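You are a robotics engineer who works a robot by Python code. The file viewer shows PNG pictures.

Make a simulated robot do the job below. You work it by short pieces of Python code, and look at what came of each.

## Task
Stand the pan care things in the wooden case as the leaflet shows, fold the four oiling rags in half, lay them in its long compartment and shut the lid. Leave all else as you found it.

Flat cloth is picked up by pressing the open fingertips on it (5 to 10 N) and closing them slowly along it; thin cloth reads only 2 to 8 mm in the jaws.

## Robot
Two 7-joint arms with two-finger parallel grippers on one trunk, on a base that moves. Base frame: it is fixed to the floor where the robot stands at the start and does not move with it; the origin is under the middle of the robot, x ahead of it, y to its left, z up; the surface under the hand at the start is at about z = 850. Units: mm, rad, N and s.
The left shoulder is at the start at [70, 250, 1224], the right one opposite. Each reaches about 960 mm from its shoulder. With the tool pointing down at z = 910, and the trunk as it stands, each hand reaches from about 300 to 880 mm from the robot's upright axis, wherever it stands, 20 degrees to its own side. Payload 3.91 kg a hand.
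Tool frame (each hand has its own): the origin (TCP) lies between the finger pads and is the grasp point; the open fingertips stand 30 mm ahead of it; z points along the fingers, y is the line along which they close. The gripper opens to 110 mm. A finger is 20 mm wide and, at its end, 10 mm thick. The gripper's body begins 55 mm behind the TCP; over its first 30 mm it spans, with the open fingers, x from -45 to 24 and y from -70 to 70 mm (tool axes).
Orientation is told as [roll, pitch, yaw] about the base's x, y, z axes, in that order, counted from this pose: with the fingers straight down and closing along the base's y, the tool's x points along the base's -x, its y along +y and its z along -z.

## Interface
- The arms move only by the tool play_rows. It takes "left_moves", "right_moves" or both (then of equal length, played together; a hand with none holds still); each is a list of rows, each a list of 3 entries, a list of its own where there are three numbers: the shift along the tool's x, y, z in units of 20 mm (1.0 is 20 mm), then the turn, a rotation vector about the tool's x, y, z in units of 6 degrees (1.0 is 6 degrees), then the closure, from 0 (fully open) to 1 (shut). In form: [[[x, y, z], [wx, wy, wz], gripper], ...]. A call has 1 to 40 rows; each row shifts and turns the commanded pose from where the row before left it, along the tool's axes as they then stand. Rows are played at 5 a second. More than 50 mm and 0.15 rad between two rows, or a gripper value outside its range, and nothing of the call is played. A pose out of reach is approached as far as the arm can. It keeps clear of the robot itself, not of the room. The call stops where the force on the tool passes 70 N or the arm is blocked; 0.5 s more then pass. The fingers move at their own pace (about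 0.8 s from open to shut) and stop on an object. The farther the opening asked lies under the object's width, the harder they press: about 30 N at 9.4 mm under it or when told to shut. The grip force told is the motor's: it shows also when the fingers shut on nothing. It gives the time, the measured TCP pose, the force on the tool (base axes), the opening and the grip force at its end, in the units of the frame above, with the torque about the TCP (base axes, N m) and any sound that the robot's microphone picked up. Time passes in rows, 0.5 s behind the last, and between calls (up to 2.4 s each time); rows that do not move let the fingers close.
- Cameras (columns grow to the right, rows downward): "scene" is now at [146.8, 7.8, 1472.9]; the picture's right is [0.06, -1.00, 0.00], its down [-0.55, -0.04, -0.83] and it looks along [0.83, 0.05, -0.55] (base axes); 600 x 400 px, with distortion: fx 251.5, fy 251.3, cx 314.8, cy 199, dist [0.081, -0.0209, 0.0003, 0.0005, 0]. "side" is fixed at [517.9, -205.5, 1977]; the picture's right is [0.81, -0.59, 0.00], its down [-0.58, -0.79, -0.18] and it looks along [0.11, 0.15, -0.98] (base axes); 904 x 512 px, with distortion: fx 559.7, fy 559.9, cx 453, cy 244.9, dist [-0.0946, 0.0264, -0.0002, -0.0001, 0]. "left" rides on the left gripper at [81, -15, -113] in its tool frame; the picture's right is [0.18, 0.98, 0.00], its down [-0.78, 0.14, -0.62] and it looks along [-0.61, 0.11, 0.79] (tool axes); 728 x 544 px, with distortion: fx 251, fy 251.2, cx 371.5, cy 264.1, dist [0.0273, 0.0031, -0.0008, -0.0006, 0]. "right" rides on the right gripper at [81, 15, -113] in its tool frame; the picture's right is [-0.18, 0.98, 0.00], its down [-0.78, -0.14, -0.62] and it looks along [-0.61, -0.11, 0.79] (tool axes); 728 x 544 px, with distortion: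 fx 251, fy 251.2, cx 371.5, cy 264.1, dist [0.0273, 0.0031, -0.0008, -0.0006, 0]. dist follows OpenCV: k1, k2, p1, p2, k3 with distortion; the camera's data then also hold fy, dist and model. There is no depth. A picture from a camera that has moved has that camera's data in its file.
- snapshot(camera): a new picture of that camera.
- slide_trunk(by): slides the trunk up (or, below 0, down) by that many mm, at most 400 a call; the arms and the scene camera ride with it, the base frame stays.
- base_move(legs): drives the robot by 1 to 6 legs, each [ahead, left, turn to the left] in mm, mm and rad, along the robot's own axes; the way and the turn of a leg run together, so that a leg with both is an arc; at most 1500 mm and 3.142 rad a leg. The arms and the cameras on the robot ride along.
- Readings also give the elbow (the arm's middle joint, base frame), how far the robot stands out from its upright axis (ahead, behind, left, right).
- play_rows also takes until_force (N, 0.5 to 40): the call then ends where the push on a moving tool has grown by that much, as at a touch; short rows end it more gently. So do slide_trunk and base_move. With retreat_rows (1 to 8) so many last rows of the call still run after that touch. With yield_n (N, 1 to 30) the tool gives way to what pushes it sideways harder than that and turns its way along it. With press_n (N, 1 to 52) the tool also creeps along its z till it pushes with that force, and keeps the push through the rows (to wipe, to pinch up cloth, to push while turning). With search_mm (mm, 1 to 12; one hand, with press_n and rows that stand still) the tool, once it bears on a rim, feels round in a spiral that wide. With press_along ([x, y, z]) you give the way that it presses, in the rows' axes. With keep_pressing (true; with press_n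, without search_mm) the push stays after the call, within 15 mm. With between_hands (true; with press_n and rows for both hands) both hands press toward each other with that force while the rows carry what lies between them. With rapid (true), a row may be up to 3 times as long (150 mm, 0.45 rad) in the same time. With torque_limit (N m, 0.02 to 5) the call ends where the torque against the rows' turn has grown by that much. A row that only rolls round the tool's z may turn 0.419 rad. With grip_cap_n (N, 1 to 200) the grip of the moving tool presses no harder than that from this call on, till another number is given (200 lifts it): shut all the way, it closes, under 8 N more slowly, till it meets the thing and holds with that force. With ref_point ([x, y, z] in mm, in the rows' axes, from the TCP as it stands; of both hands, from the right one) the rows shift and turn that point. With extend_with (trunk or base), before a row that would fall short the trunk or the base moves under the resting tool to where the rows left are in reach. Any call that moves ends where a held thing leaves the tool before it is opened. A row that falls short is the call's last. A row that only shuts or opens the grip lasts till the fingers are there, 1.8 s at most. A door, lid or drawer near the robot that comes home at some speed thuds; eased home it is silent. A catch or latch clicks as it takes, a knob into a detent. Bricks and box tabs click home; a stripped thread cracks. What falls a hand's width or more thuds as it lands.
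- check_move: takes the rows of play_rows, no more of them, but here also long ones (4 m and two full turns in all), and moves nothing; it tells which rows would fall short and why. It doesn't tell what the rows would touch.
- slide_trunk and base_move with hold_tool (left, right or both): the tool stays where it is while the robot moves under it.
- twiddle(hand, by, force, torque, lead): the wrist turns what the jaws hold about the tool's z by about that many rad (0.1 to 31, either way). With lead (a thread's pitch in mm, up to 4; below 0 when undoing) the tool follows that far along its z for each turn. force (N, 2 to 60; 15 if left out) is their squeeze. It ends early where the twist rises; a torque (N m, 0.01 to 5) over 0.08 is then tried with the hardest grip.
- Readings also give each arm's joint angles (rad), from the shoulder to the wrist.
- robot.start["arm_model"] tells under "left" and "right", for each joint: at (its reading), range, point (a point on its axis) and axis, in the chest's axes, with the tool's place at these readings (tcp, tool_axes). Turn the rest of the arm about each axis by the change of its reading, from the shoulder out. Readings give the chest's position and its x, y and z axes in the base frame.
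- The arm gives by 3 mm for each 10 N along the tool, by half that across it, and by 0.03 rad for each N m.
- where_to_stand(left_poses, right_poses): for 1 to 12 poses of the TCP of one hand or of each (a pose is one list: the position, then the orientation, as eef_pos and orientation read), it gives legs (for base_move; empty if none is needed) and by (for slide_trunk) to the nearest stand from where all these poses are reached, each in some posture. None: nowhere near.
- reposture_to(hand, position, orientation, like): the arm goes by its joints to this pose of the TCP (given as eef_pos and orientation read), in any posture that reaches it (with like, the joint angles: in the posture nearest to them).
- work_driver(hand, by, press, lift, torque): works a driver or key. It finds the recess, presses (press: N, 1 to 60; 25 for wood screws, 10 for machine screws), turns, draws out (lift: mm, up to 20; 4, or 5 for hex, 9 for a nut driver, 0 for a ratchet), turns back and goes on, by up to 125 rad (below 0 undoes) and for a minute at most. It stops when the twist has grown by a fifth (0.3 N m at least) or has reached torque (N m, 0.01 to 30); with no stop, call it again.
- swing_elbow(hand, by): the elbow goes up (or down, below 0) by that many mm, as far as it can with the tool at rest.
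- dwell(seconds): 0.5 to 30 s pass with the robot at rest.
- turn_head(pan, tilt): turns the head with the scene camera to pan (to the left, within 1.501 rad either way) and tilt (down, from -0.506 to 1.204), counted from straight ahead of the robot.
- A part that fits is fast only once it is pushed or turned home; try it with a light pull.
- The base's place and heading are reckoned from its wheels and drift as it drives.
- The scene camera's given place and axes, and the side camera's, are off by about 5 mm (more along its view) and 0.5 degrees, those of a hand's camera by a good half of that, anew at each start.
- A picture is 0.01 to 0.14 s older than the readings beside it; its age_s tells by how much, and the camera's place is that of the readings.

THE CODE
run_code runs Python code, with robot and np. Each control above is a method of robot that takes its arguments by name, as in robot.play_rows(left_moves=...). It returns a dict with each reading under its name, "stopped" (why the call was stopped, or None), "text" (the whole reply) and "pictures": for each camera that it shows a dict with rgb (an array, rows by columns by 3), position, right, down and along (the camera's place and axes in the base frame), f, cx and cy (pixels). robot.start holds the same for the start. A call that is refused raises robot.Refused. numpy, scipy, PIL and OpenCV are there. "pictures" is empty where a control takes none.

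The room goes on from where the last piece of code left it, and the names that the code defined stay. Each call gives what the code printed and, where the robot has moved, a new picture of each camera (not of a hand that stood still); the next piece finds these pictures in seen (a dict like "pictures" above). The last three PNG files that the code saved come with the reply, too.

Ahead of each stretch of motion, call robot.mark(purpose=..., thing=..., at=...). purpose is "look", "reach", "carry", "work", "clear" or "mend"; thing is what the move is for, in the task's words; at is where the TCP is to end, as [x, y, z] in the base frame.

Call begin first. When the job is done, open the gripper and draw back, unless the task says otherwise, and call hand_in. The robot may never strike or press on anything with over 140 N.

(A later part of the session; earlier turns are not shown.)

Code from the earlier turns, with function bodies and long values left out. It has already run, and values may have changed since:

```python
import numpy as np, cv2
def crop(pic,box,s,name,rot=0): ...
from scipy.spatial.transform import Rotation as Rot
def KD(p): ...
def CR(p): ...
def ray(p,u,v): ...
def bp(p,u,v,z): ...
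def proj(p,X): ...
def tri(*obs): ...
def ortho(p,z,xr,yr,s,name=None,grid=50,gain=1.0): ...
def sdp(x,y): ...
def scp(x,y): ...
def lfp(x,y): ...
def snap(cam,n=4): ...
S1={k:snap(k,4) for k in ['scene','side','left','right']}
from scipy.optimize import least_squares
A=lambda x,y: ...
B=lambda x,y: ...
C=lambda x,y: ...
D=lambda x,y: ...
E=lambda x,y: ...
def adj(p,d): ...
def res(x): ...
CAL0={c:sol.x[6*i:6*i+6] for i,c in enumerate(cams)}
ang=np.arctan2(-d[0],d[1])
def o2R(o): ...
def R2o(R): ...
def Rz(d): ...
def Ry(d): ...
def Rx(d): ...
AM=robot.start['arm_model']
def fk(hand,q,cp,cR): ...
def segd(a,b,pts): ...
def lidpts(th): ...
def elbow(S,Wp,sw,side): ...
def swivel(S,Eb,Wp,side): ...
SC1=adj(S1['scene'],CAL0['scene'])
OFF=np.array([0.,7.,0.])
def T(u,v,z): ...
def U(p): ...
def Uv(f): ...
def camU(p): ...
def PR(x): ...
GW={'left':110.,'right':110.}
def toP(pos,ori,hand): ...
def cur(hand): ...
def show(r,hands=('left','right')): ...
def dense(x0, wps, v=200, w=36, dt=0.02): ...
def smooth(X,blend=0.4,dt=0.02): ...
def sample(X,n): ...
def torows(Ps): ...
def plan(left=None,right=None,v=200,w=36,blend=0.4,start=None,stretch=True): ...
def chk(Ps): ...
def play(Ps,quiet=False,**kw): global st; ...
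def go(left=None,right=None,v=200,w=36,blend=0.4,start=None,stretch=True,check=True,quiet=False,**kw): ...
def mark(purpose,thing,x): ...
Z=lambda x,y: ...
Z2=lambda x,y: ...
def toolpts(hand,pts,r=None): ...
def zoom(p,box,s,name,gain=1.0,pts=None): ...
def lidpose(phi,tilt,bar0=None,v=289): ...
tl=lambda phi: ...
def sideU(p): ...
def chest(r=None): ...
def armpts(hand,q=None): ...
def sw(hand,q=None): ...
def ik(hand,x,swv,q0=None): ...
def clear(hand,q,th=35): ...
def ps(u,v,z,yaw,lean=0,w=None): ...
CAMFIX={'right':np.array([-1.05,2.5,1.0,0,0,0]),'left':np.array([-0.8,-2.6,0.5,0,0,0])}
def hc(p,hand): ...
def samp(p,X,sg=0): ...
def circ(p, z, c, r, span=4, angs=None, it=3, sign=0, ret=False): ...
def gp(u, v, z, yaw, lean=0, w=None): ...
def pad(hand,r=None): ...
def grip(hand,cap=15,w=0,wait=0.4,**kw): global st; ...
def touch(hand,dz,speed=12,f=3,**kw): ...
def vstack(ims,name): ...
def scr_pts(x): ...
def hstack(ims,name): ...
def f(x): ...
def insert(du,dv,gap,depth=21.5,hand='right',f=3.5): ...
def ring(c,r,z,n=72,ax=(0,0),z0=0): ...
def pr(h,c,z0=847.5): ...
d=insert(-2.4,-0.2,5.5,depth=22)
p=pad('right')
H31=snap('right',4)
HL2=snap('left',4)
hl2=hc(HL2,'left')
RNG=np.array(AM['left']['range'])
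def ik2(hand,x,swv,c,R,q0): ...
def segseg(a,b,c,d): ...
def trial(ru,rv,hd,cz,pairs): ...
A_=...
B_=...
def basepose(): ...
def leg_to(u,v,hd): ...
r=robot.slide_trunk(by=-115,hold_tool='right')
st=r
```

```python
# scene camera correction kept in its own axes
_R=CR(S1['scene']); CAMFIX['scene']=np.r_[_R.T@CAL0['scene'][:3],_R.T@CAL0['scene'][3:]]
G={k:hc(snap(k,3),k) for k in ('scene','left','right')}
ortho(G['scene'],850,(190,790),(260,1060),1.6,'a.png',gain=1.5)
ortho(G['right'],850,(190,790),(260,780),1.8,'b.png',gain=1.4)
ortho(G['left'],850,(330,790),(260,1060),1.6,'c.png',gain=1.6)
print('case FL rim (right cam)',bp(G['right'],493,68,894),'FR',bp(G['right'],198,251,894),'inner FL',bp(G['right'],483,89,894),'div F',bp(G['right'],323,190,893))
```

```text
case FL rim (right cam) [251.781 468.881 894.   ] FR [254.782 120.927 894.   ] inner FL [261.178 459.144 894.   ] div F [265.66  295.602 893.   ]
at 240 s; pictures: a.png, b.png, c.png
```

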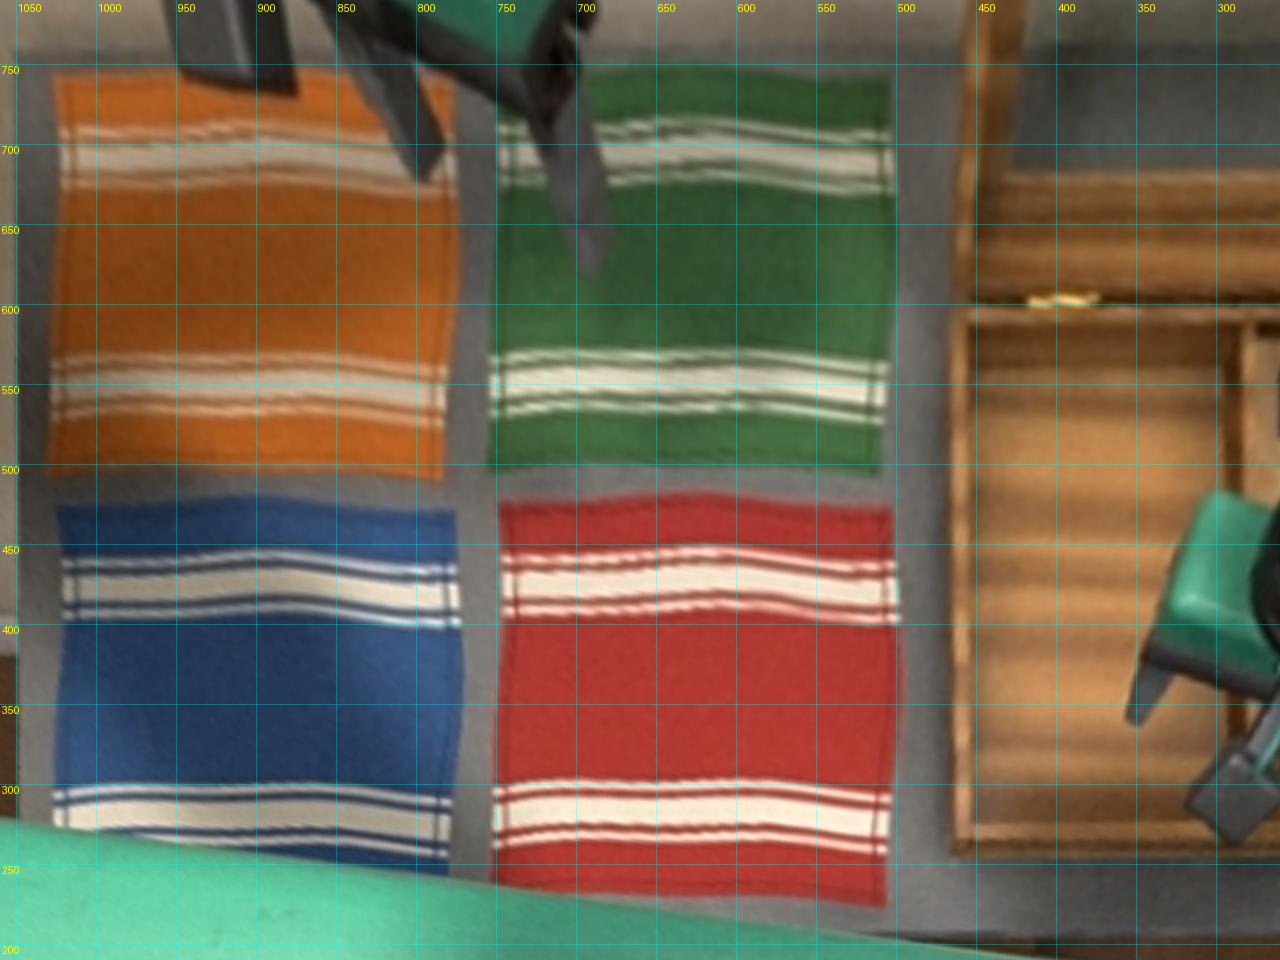

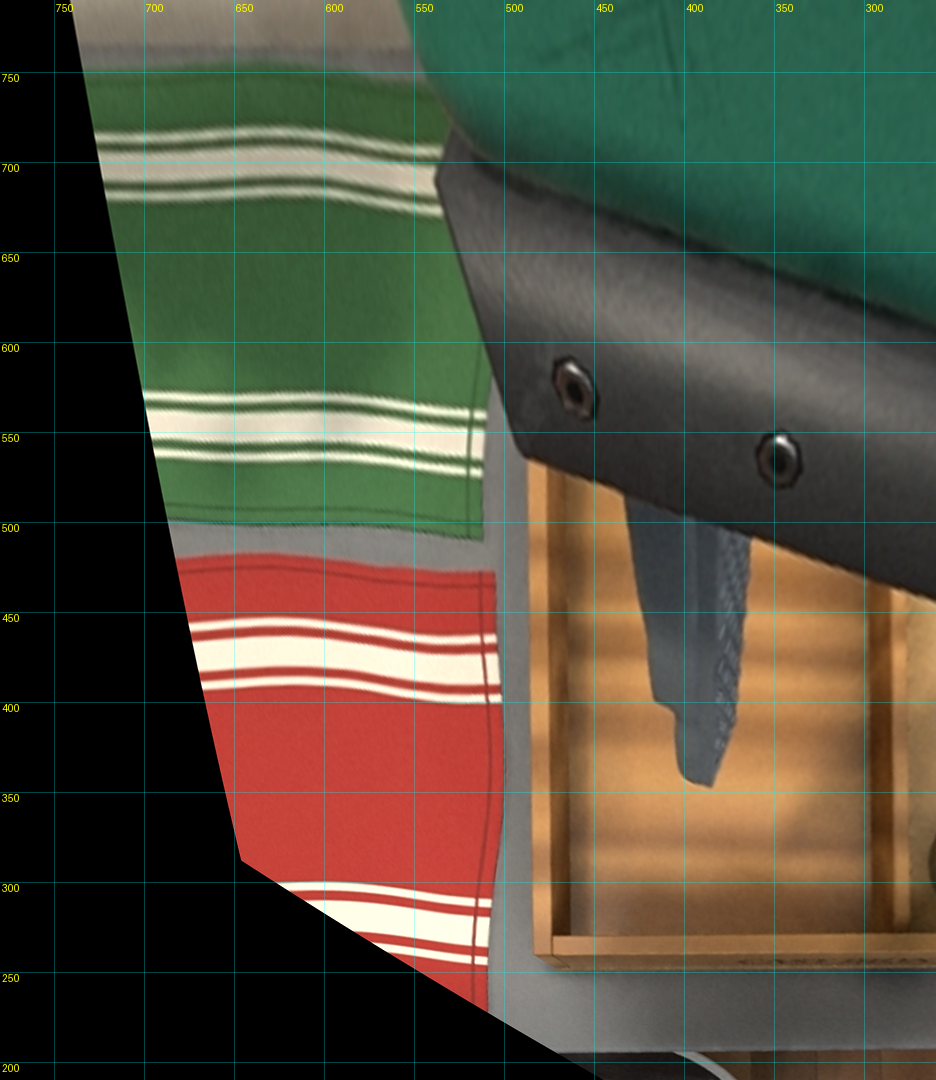

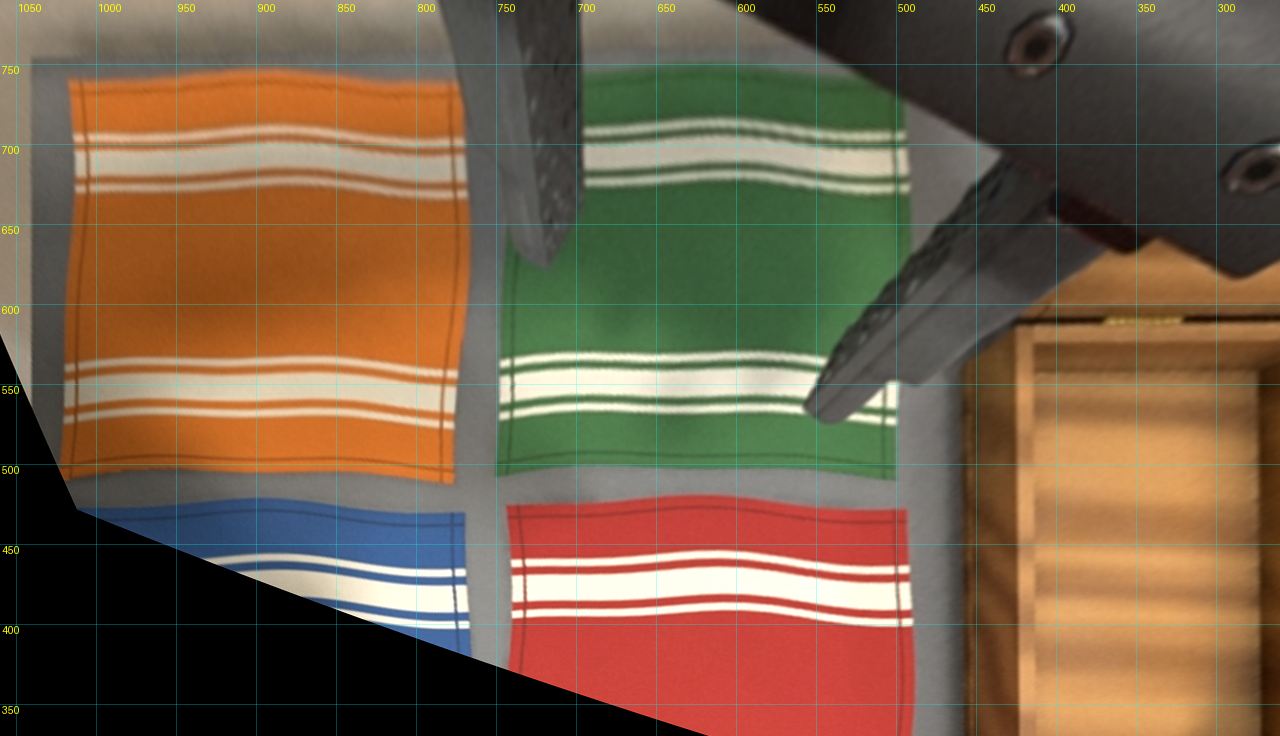

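```python
mark("reach","red oiling rag",[262,631,880])
wl=[[455,630,1010,0,0,-8,50],([450,618,925,0,0,0,46],110)]
wr=[[262,590,1005,0,0,-3,50],([262,631,925,0,0,0,46],110)]
Ps=plan(left=wl,right=wr,v=170,blend=0.5); print(chk(Ps))
# the rest of the way, checked only
full=plan(left=wl+[[450,618,878],[450,618,1040],[502,440,1020],[502,310,895]],right=wr+[[262,631,878],[262,631,1040],[314,450,1020],[314,320,895]],v=170,blend=0.5); print(chk(full))
```

```text
every row is in reach
every row is in reach
at 240 s; pictures: scene, side
```

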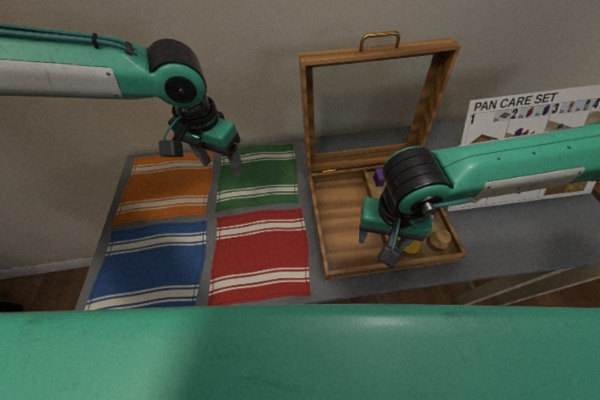

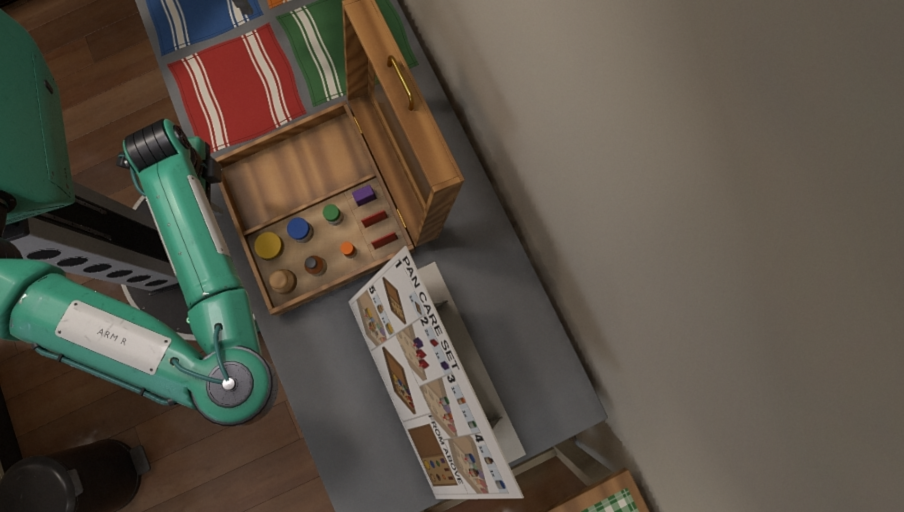

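```python
r=play(Ps)
G={k:hc(snap(k,3),k) for k in ('left','right')}
ortho(G['right'],850,(200,420),(480,780),3.5,'a.png',gain=1.4,grid=10)
ortho(G['left'],850,(330,560),(470,770),3.5,'b.png',gain=1.6,grid=10)
```

```text
left [450.2 618.7 924.7  -0.1  -0.2   0. ] F [-0.6 -0.4  0.5] Tq [ 0.06 -0.07  0.02] w 46.7 g 0.0 elb [ 424.  939. 1300.] q [ 1.64  0.63 -2.15  2.02  1.36 -1.06  1.57]
right [262.3 631.5 925.3   0.1   0.2  -0.2] F [ 0.1  0.4 -0.1] Tq [-0.04  0.01  0.01] w 47.1 g 0.1 elb [ 370.  279. 1150.] q [ 1.22 -0.1  -1.81  1.91 -1.97  1.5  -1.21]
  > left joints allow a turn about the tool's z of: [4.538, -1.396]
  > right joints allow a turn about the tool's z of: [4.538, -1.92]
at 244 s; pictures: scene, right, left, side, a.png, b.png
```

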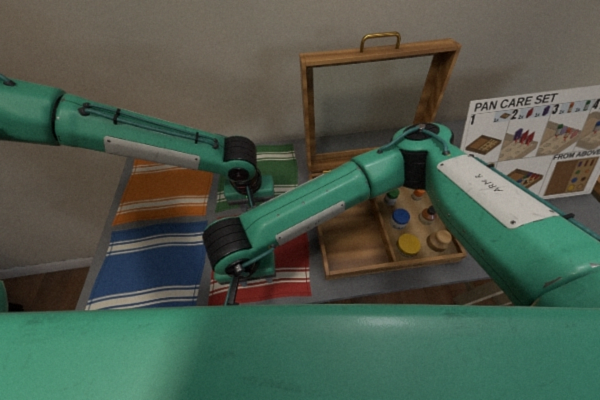

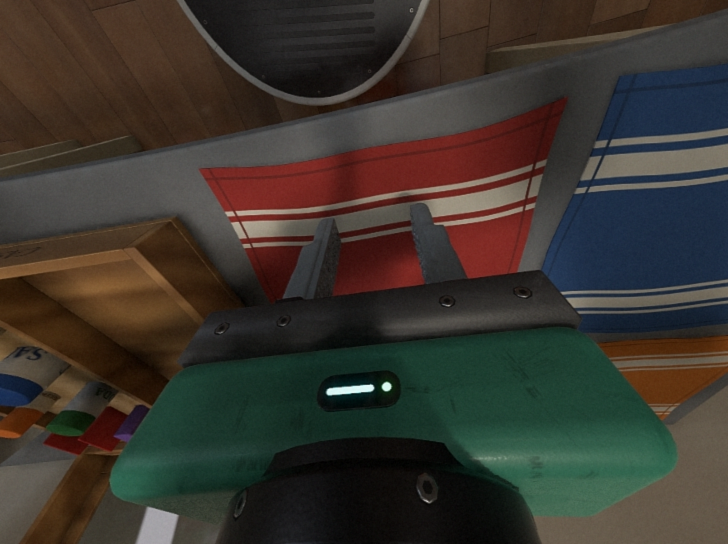

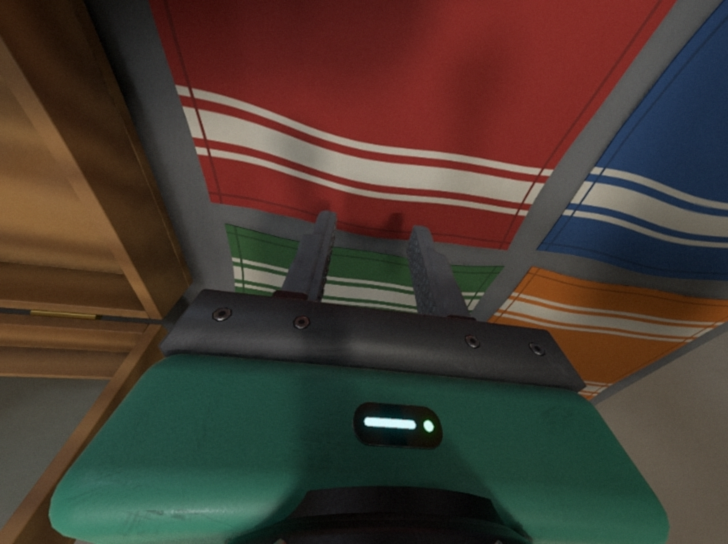

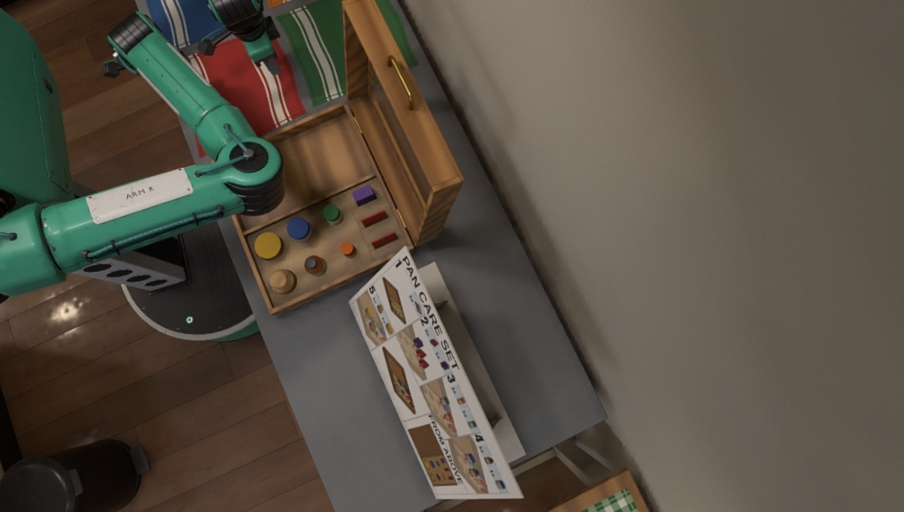

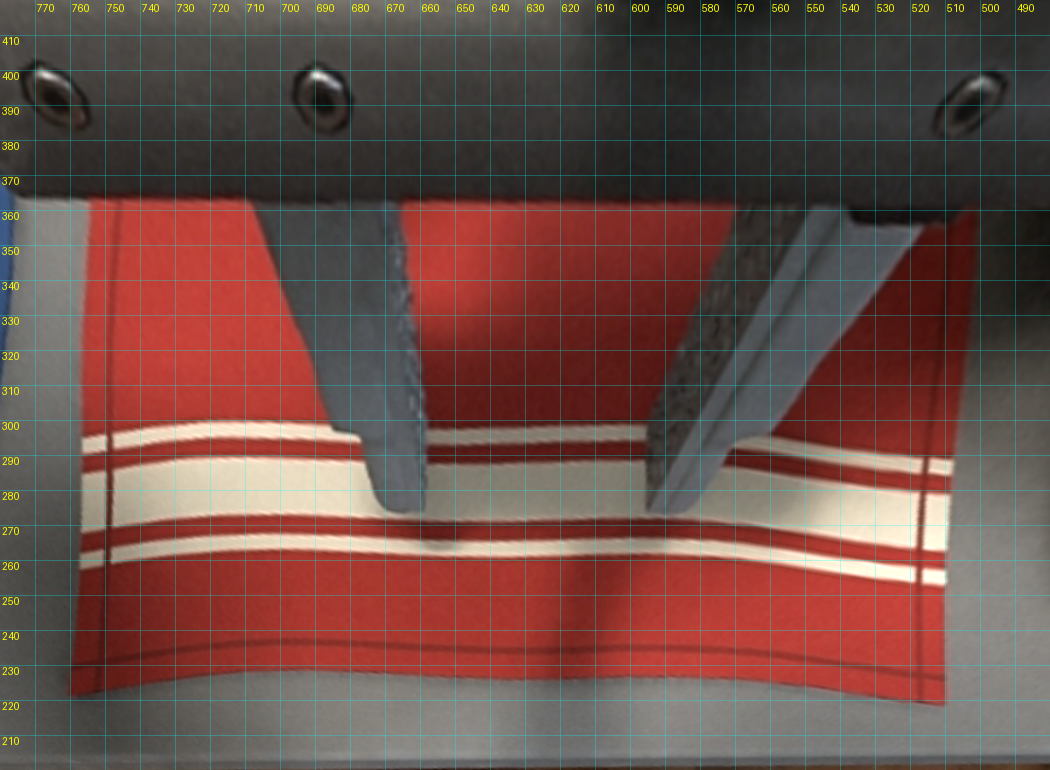

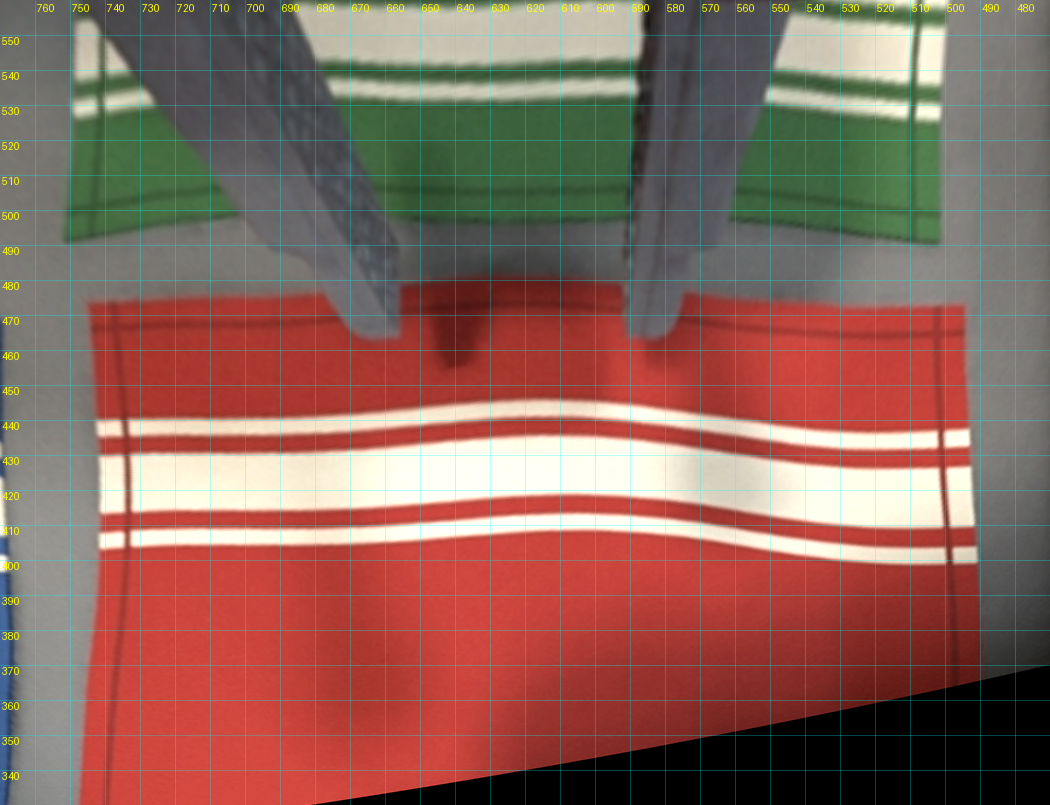

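```python
go(left=[[449,618.5,886,0,0,0,46]],right=[[258,633.7,886,0,0,0,46]],v=80,blend=0.3)
def stillrows(ws): return [[[0,0,0],[0,0,0],float(1-w/110)] for w in ws]
r=robot.play_rows(left_moves=stillrows([46]*6),right_moves=stillrows([46]*6),press_n=7,grip_cap_n=200); st=r; show(r)
```

```text
left [448.5 618.6 886.7  -0.1   0.4   0. ] F [-0.6 -0.5  0.4] Tq [ 0.06 -0.08  0.01] w 46.7 g 0.1 elb [ 429.  929. 1279.] q [ 1.58  0.6  -2.18  1.97  1.32 -1.01  1.58]
right [257.8 633.4 885.7  -0.1  -0.2   0.3] F [0.2 1.  0.2] Tq [-0.12  0.04  0.  ] w 47.1 g 0.1 elb [ 363.  283. 1130.] q [ 1.18 -0.11 -1.88  1.86 -2.03  1.46 -1.22]
  > left joints allow a turn about the tool's z of: [4.538, -1.571]
  > right joints allow a turn about the tool's z of: [4.712, -1.92]
left [448.6 618.3 880.7  -0.1   0.3  -0.1] F [-1.5  0.7  9.4] Tq [-0.18 -0.06 -0.01] w 45.8 g 0.1 elb [ 429.  928. 1274.] q [ 1.57  0.6  -2.19  1.96  1.31 -1.    1.58]
right [257.5 632.7 883.3   0.2   0.1   0.3] F [ 1.2 -3.6  7.4] Tq [0.07 0.02 0.  ] w 46.0 g 0.1 elb [ 362.  282. 1128.] q [ 1.18 -0.11 -1.88  1.86 -2.03  1.45 -1.23]
  > left_mean force: [-0.85, -0.25, 3.8]
  > right_mean force: [0.39, -0.6, 5.62]
  > left joints allow a turn about the tool's z of: [4.538, -1.571]
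  > right joints allow a turn about the tool's z of: [4.712, -1.92]
at 247 s; pictures: scene, right, left, side
```

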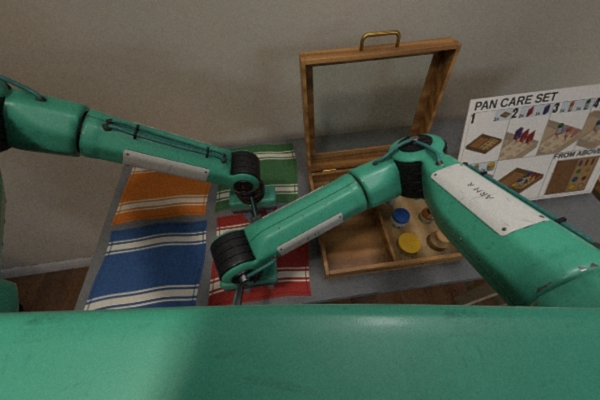

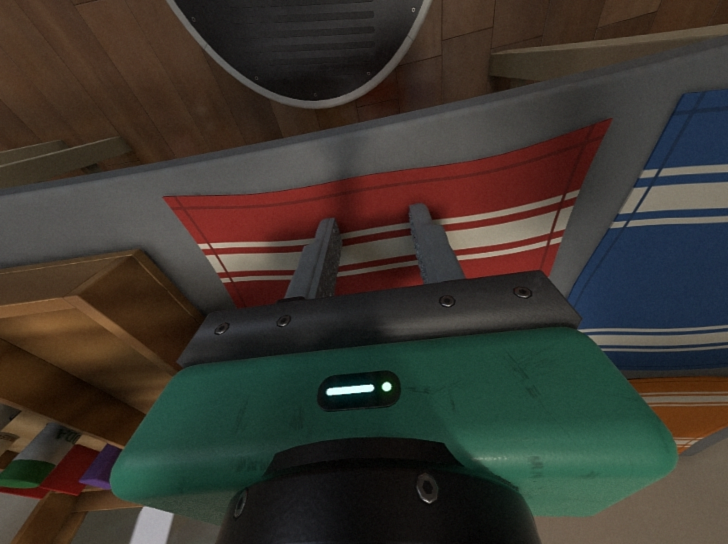

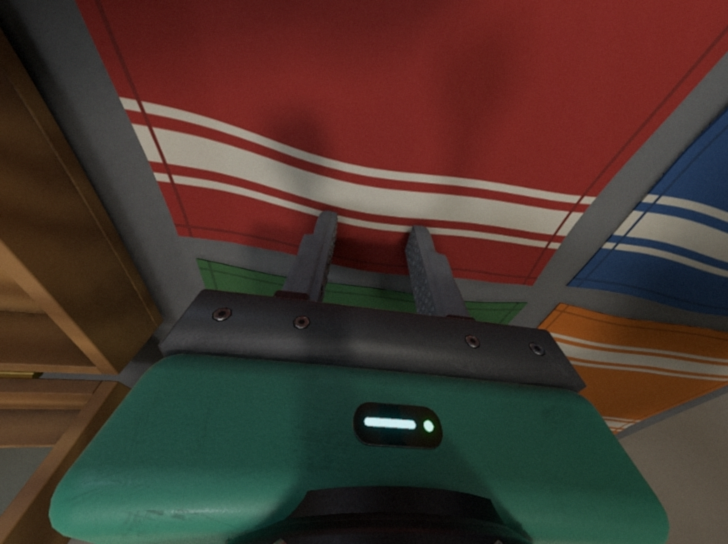

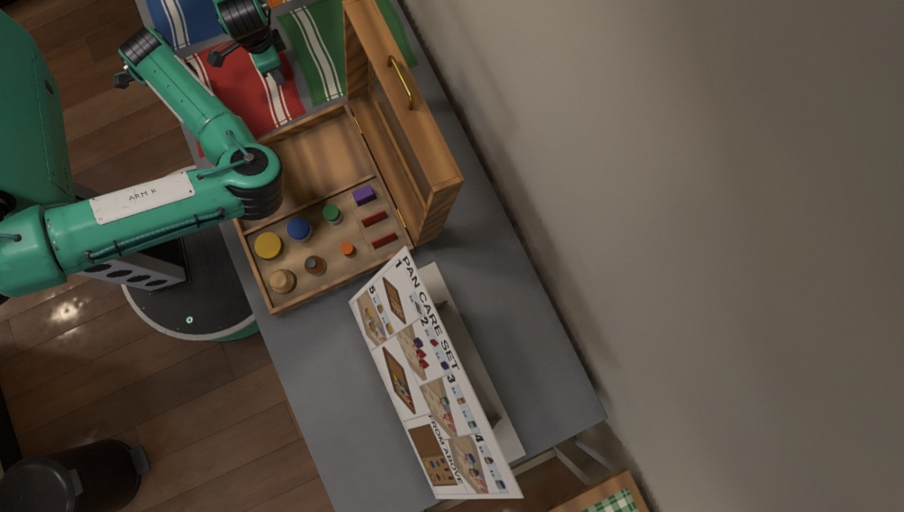

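```python
def rollrows(du_deg,w,n=4): return [[[0,0,0],[-du_deg/6,0,0],float(1-w/110)]]+stillrows([w]*(n-1))
r=robot.play_rows(left_moves=rollrows(-0.5,46),right_moves=rollrows(0.5,46),press_n=8,ref_point=[0,0,30]) if False else robot.play_rows(left_moves=rollrows(-0.5,46),right_moves=rollrows(0.5,46),press_n=8); st=r; show(r)
```

```text
left [448.6 618.4 880.6  -0.5   0.2  -0.1] F [-1.2  2.5  9.2] Tq [ 0.01 -0.1   0.02] w 45.8 g 0.0 elb [ 429.  930. 1274.] q [ 1.57  0.6  -2.18  1.96  1.3  -1.    1.58]
right [257.5 632.5 883.1   0.7   0.1   0.3] F [ 0.2 -2.7  6.5] Tq [-0.08  0.01  0.02] w 46.2 g 0.0 elb [ 362.  279. 1127.] q [ 1.17 -0.1  -1.88  1.86 -2.03  1.44 -1.23]
  > left_mean force: [-0.99, 0.89, 7.53]
  > right_mean force: [-0.37, -2.97, 7.7]
  > left joints allow a turn about the tool's z of: [4.538, -1.571]
  > right joints allow a turn about the tool's z of: [4.712, -1.92]
at 248 s; pictures: scene, side
```

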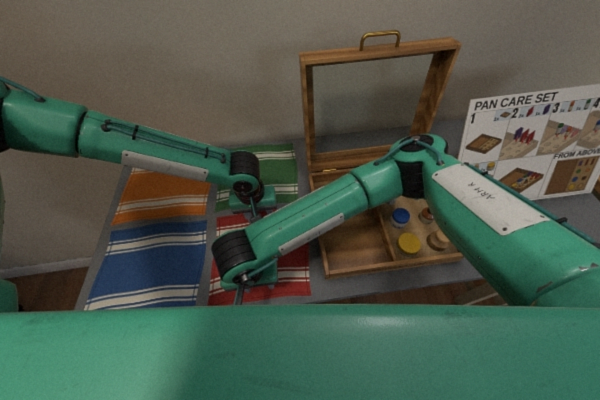

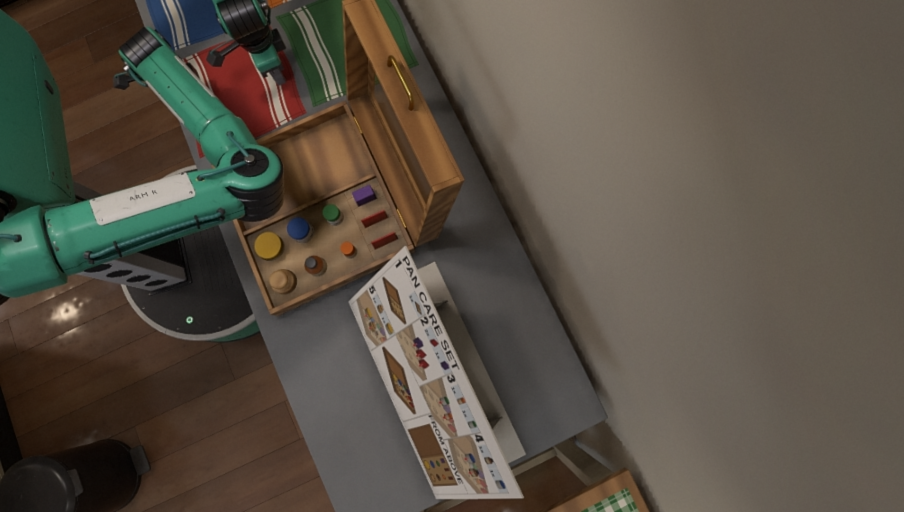

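```python
mark("work","red oiling rag",[258,633,1030])
ws=list(np.arange(42,9,-4))+[5,0,0]
r=robot.play_rows(left_moves=rollrows(-0.25,46,2)+stillrows(ws),right_moves=rollrows(0.45,46,2)+stillrows(ws),press_n=7.5); st=r; GW['left']=GW['right']=0; show(r)
```

```text
left [448.9 619.1 880.4  -0.6   0.2   0.1] F [-0.8  1.7  8.7] Tq [ 0.08 -0.1   0.02] w 2.5 g 15.6 elb [ 428.  932. 1272.] q [ 1.56  0.61 -2.18  1.96  1.3  -1.    1.58]
right [257.5 633.9 883.3   0.9   0.1   0.1] F [ 1.2 -0.2  7.3] Tq [-0.06  0.07  0.01] w 2.3 g 30.2 elb [ 362.  279. 1127.] q [ 1.17 -0.1  -1.88  1.86 -2.04  1.44 -1.23]
  > left_mean force: [-0.7, 0.99, 7.51]
  > right_mean force: [0.16, -0.41, 7.38]
  > left joints allow a turn about the tool's z of: [4.538, -1.571]
  > right joints allow a turn about the tool's z of: [4.712, -1.92]
at 258 s; pictures: scene, right, left, side
```

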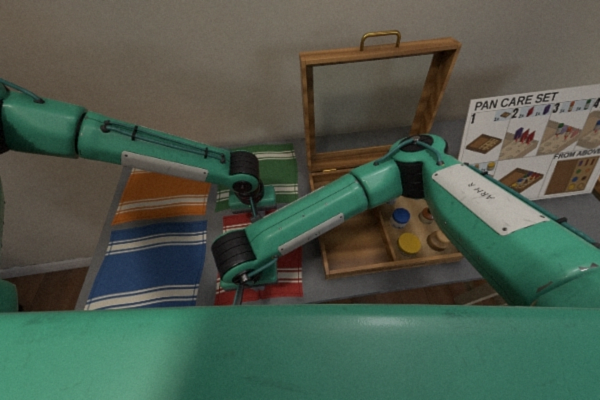

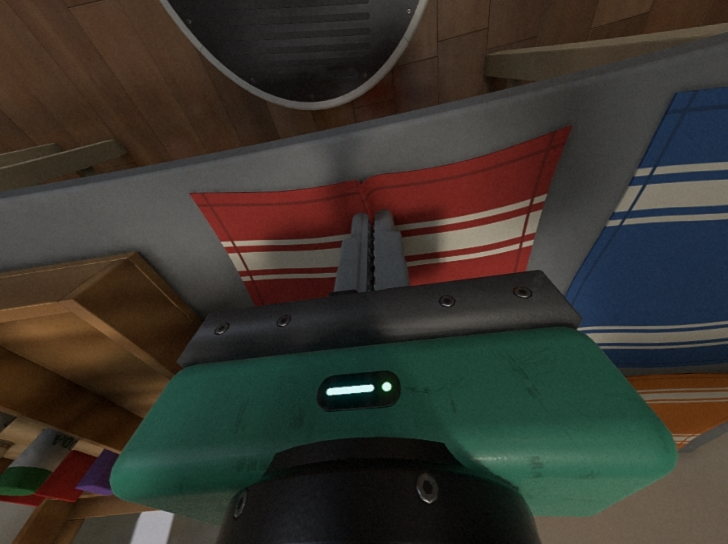

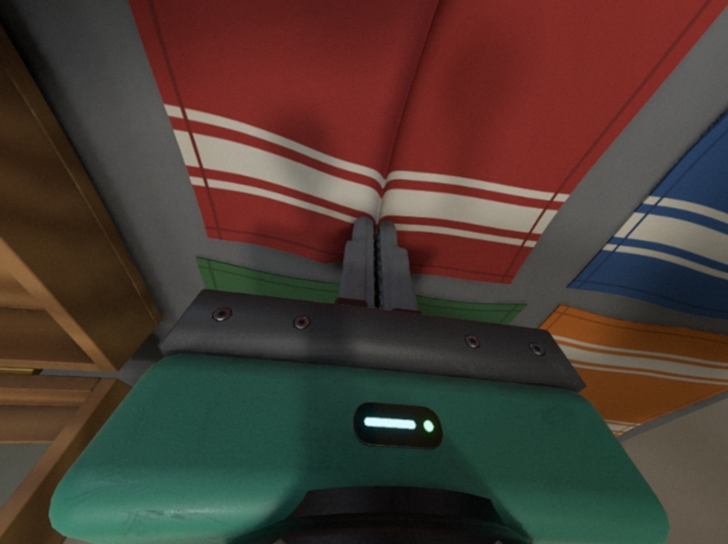

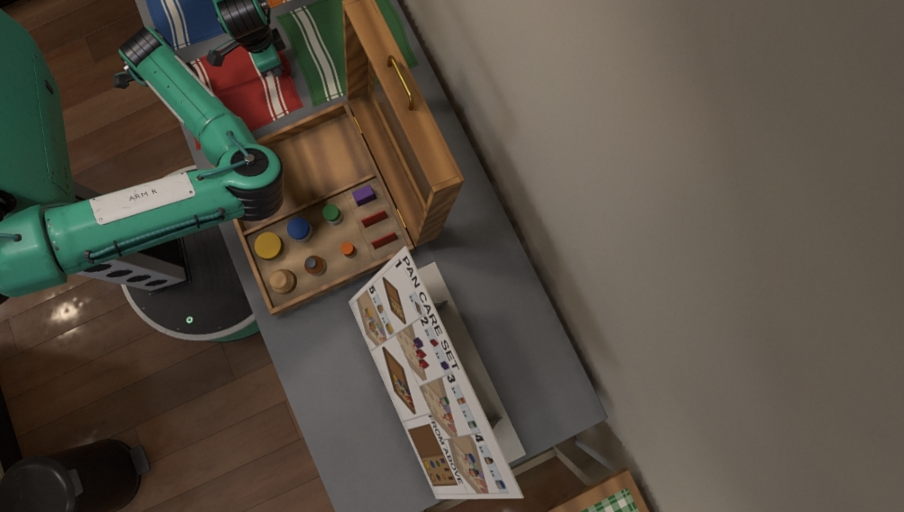

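```python
G={k:hc(snap(k,3),k) for k in ('left','right')}
a=ortho(G['right'],851,(200,330),(490,770),4,None,gain=1.6,grid=10)
b=ortho(G['left'],851,(340,500),(475,755),4,None,gain=1.8,grid=10)
vstack([b,a],'a.png')
```

```text
at 258 s; pictures: a.png
```

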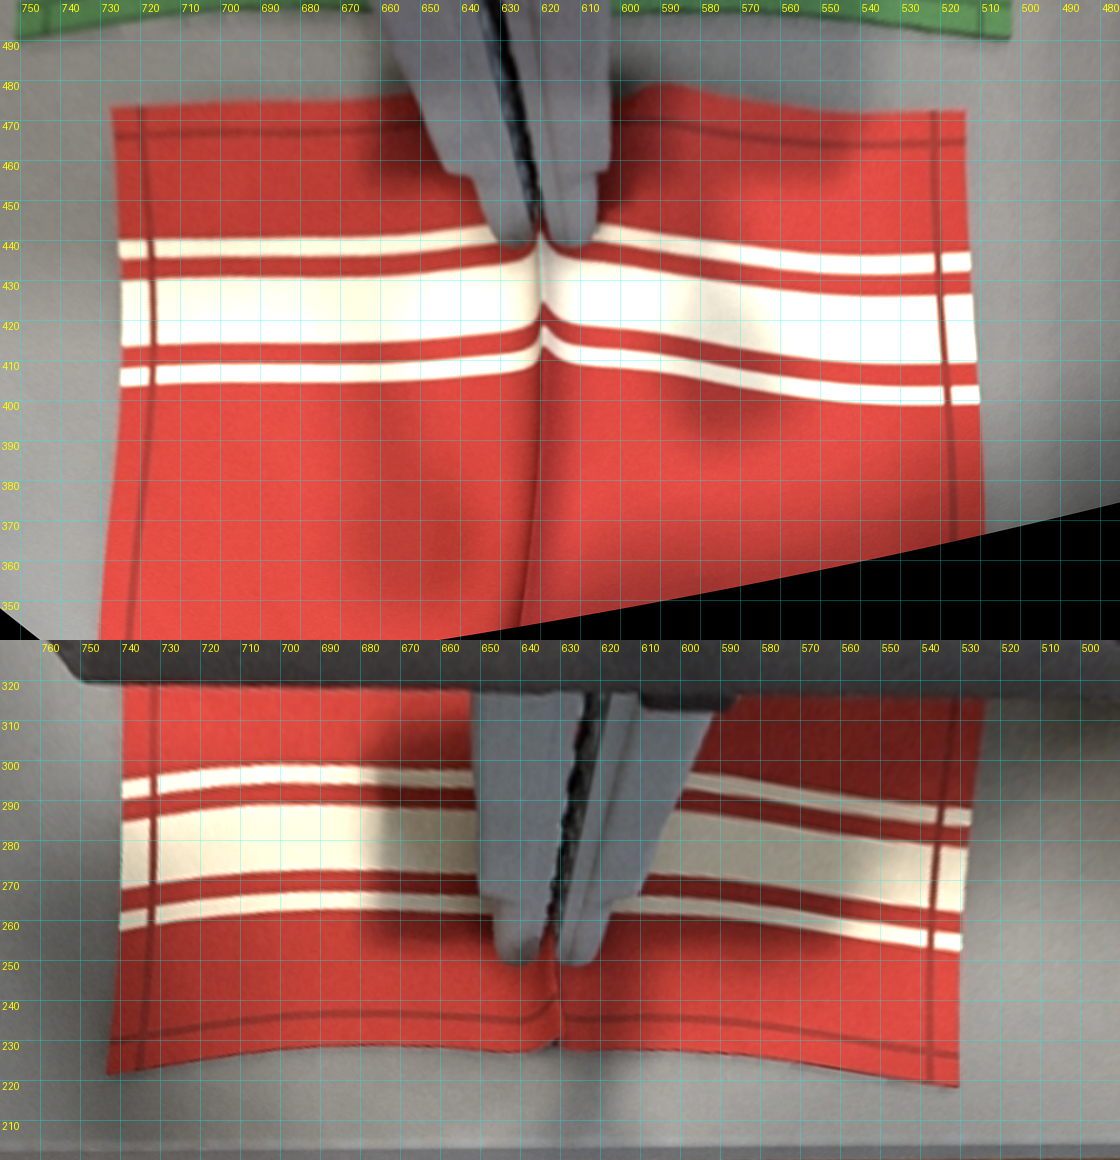

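```python
def pair(wps,**kw):
    # both hands by the same shifts (du,dv,dz from where they stand now)
    cl,cr=cur('left'),cur('right'); L=[];R=[]
    for wp in wps:
        sp=None
        if isinstance(wp,tuple): wp,sp=wp
        if np.isscalar(wp): L.append(wp);R.append(wp); continue
        l=list(cl[:3]+wp[:3])+[None]*3+list(wp[3:4]); r_=list(cr[:3]+wp[:3])+[None]*3+list(wp[3:4])
        L.append((l,sp) if sp else l); R.append((r_,sp) if sp else r_)
    return go(left=L,right=R,**kw)
r=pair([([0,0,30],60),([0,0,120],110),([50,-70,162],110)],blend=0.6)
G={k:hc(snap(k,2),k) for k in ('left','right','scene')}
hstack([zoom(G['left'],(220,0,520,320),2.2,None,1.6),zoom(G['right'],(220,0,520,320),2.2,None,1.4)],'a.png')
```

```text
left [ 498.2  548.5 1040.2   -0.7    0.3    0.1] F [-1.  -0.4  0.6] Tq [ 0.04 -0.03  0.01] w 2.5 g 14.6 elb [ 437.  896. 1355.] q [ 1.78  0.51 -1.98  1.89  1.66 -1.22  1.46]
right [ 307.5  563.1 1042.6    0.7    0.     0.1] F [ 0.6  0.2 -0.1] Tq [-0.03 -0.01  0.  ] w 2.3 g 30.0 elb [ 383.  199. 1222.] q [ 1.4   0.09 -1.6   2.08 -1.74  1.6  -1.3 ]
  > left joints allow a turn about the tool's z of: [4.363, -1.571]
  > right joints allow a turn about the tool's z of: [4.363, -1.571]
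at 262 s; pictures: scene, right, left, side, a.png
```

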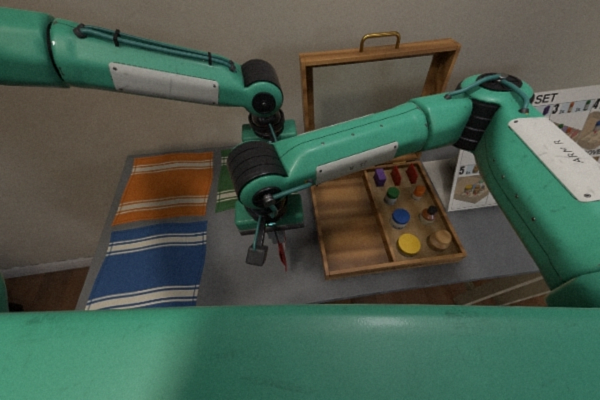

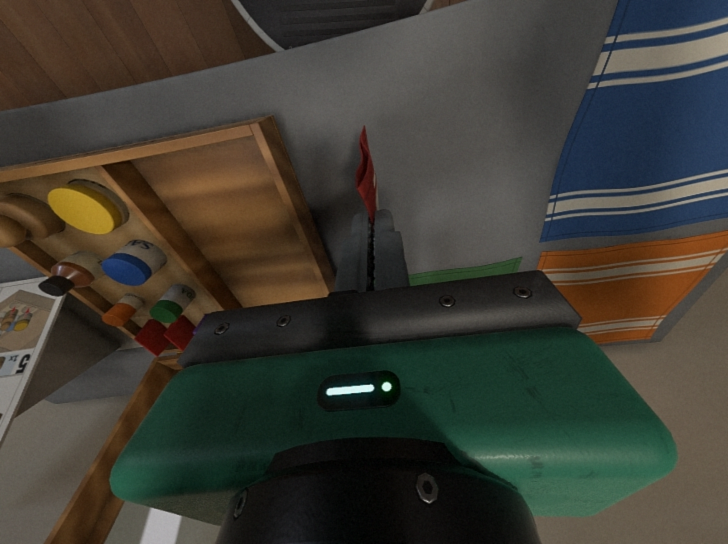

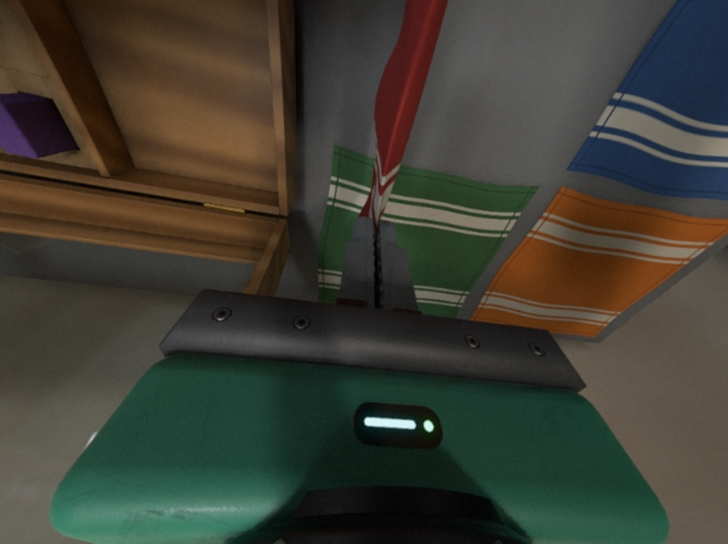

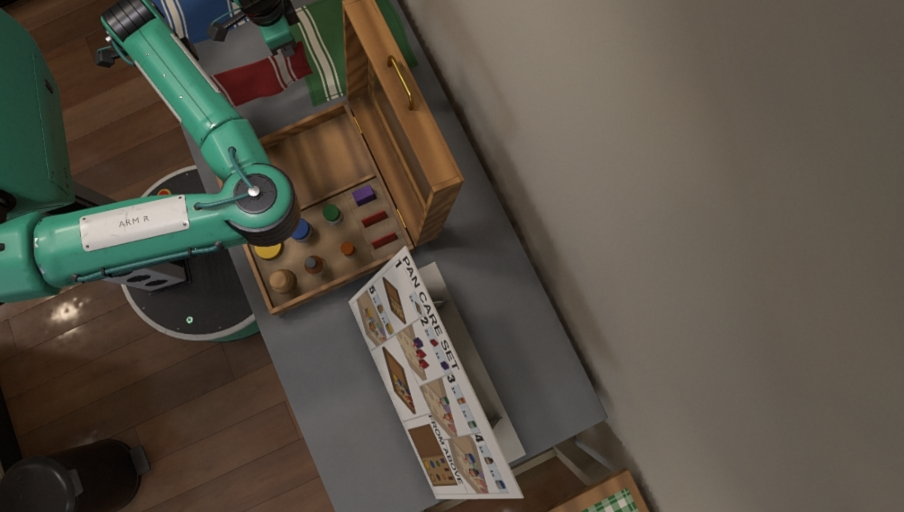

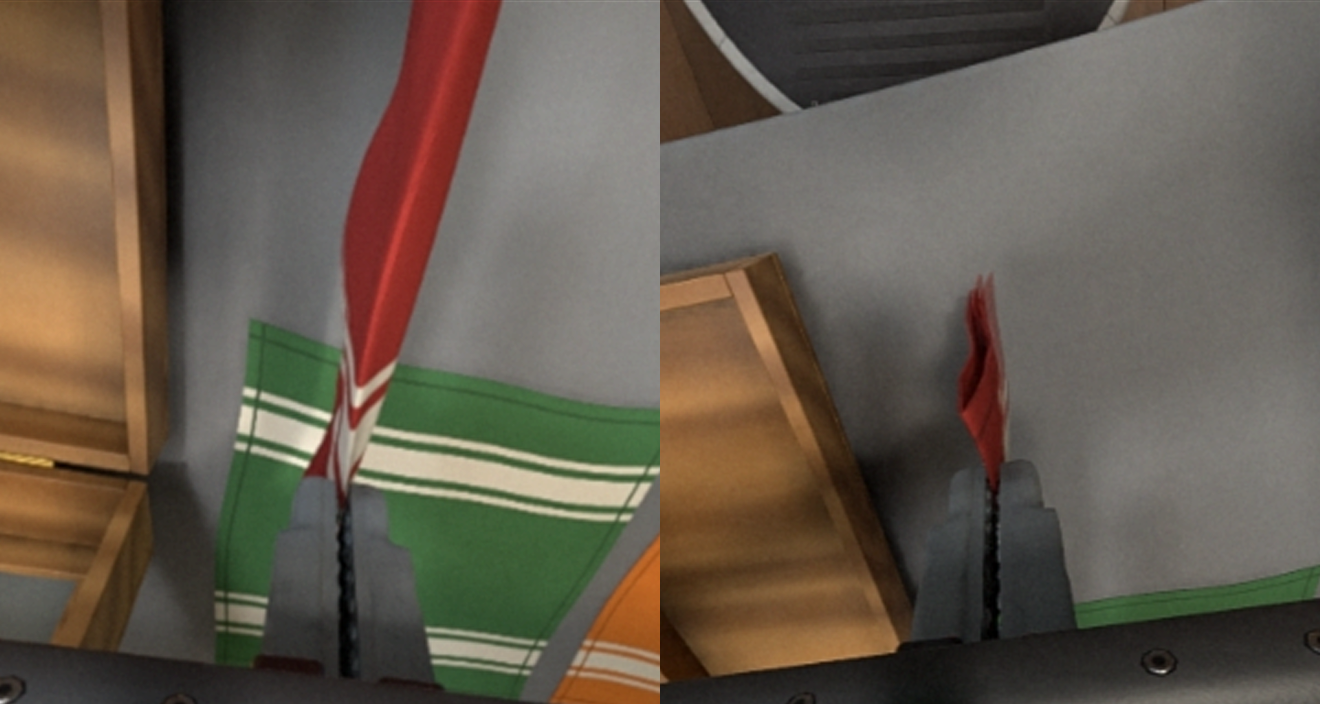

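```python
a=ortho(G['right'],893.5,(240,420),(270,500),4,None,gain=1.6,grid=10)
b=ortho(G['left'],893.5,(410,580),(270,500),4,None,gain=2.0,grid=10)
vstack([b,a],'a.png')
```

```text
at 262 s; pictures: a.png
```

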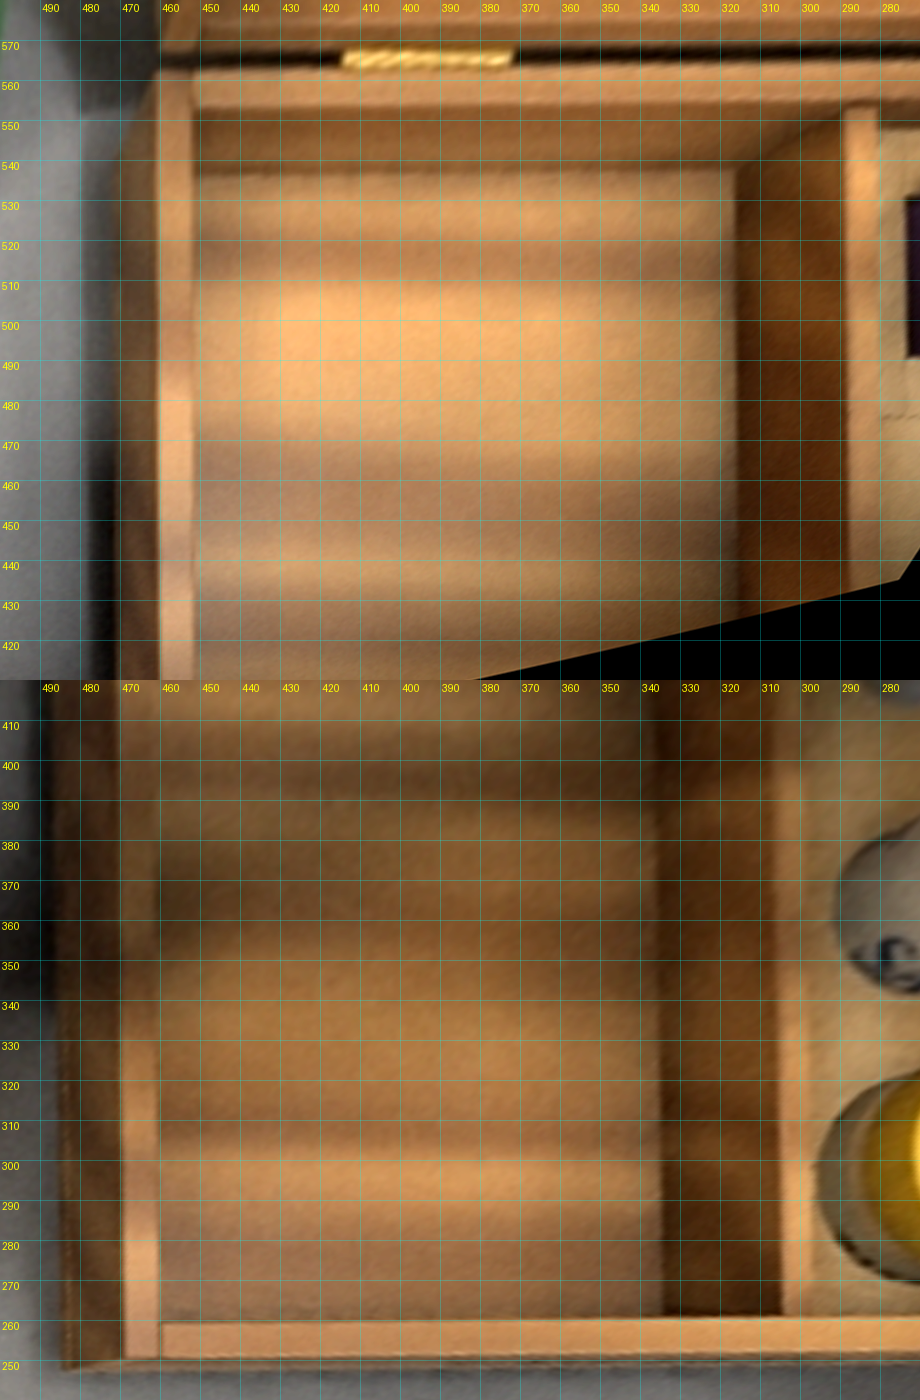

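```python
def laypath(uR,uL,dvL,v0,sgn,zR,zL,L=108,hend=7,lead=None):
    pts=(lead or [])+[((v0,150),90),((v0,L+6),70),((v0+sgn*14,L-8),60),((v0+sgn*(L-2-hend),hend+6),70),((v0+sgn*(L+3-hend),hend),40)]
    Lw=[([uL,v+dvL,zL+h,-0.5,0,0],s) for (v,h),s in pts]; Rw=[([uR,v,zR+h,0.6,0,0],s) for (v,h),s in pts]
    return Lw,Rw
mark("carry","red oiling rag",[314,340,899])
Lw,Rw=laypath(314,504.5,-8,444,-1,892.5,889.8,lead=[((510,166),120),((450,166),120)])
r=go(left=Lw,right=Rw,blend=0.4)
G={k:hc(snap(k,2),k) for k in ('left','right')}
a=ortho(G['right'],860,(240,420),(270,500),4,None,gain=1.6,grid=10)
b=ortho(G['left'],860,(390,580),(270,500),4,None,gain=2.0,grid=10)
vstack([b,a],'a.png')
```

```text
left [504.5 330.1 896.3  -0.2  -0.    0.1] F [-2.7 -0.4  1.5] Tq [ 0.02 -0.01  0.01] w 2.5 g 14.5 elb [ 449.  665. 1245.] q [ 1.48 -0.07 -2.01  1.26  1.62 -1.13  1.48]
right [314.3 339.1 897.6   0.8  -0.4   0.1] F [2.  0.4 0.4] Tq [-0.04 -0.08  0.01] w 2.3 g 30.0 elb [ 248.  -17. 1174.] q [ 1.21  0.72 -1.82  2.22 -2.1   1.35 -1.69]
  > left joints allow a turn about the tool's z of: [4.363, -1.571]
  > right joints allow a turn about the tool's z of: [5.236, -1.571]
at 267 s; pictures: scene, right, left, side, a.png
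```

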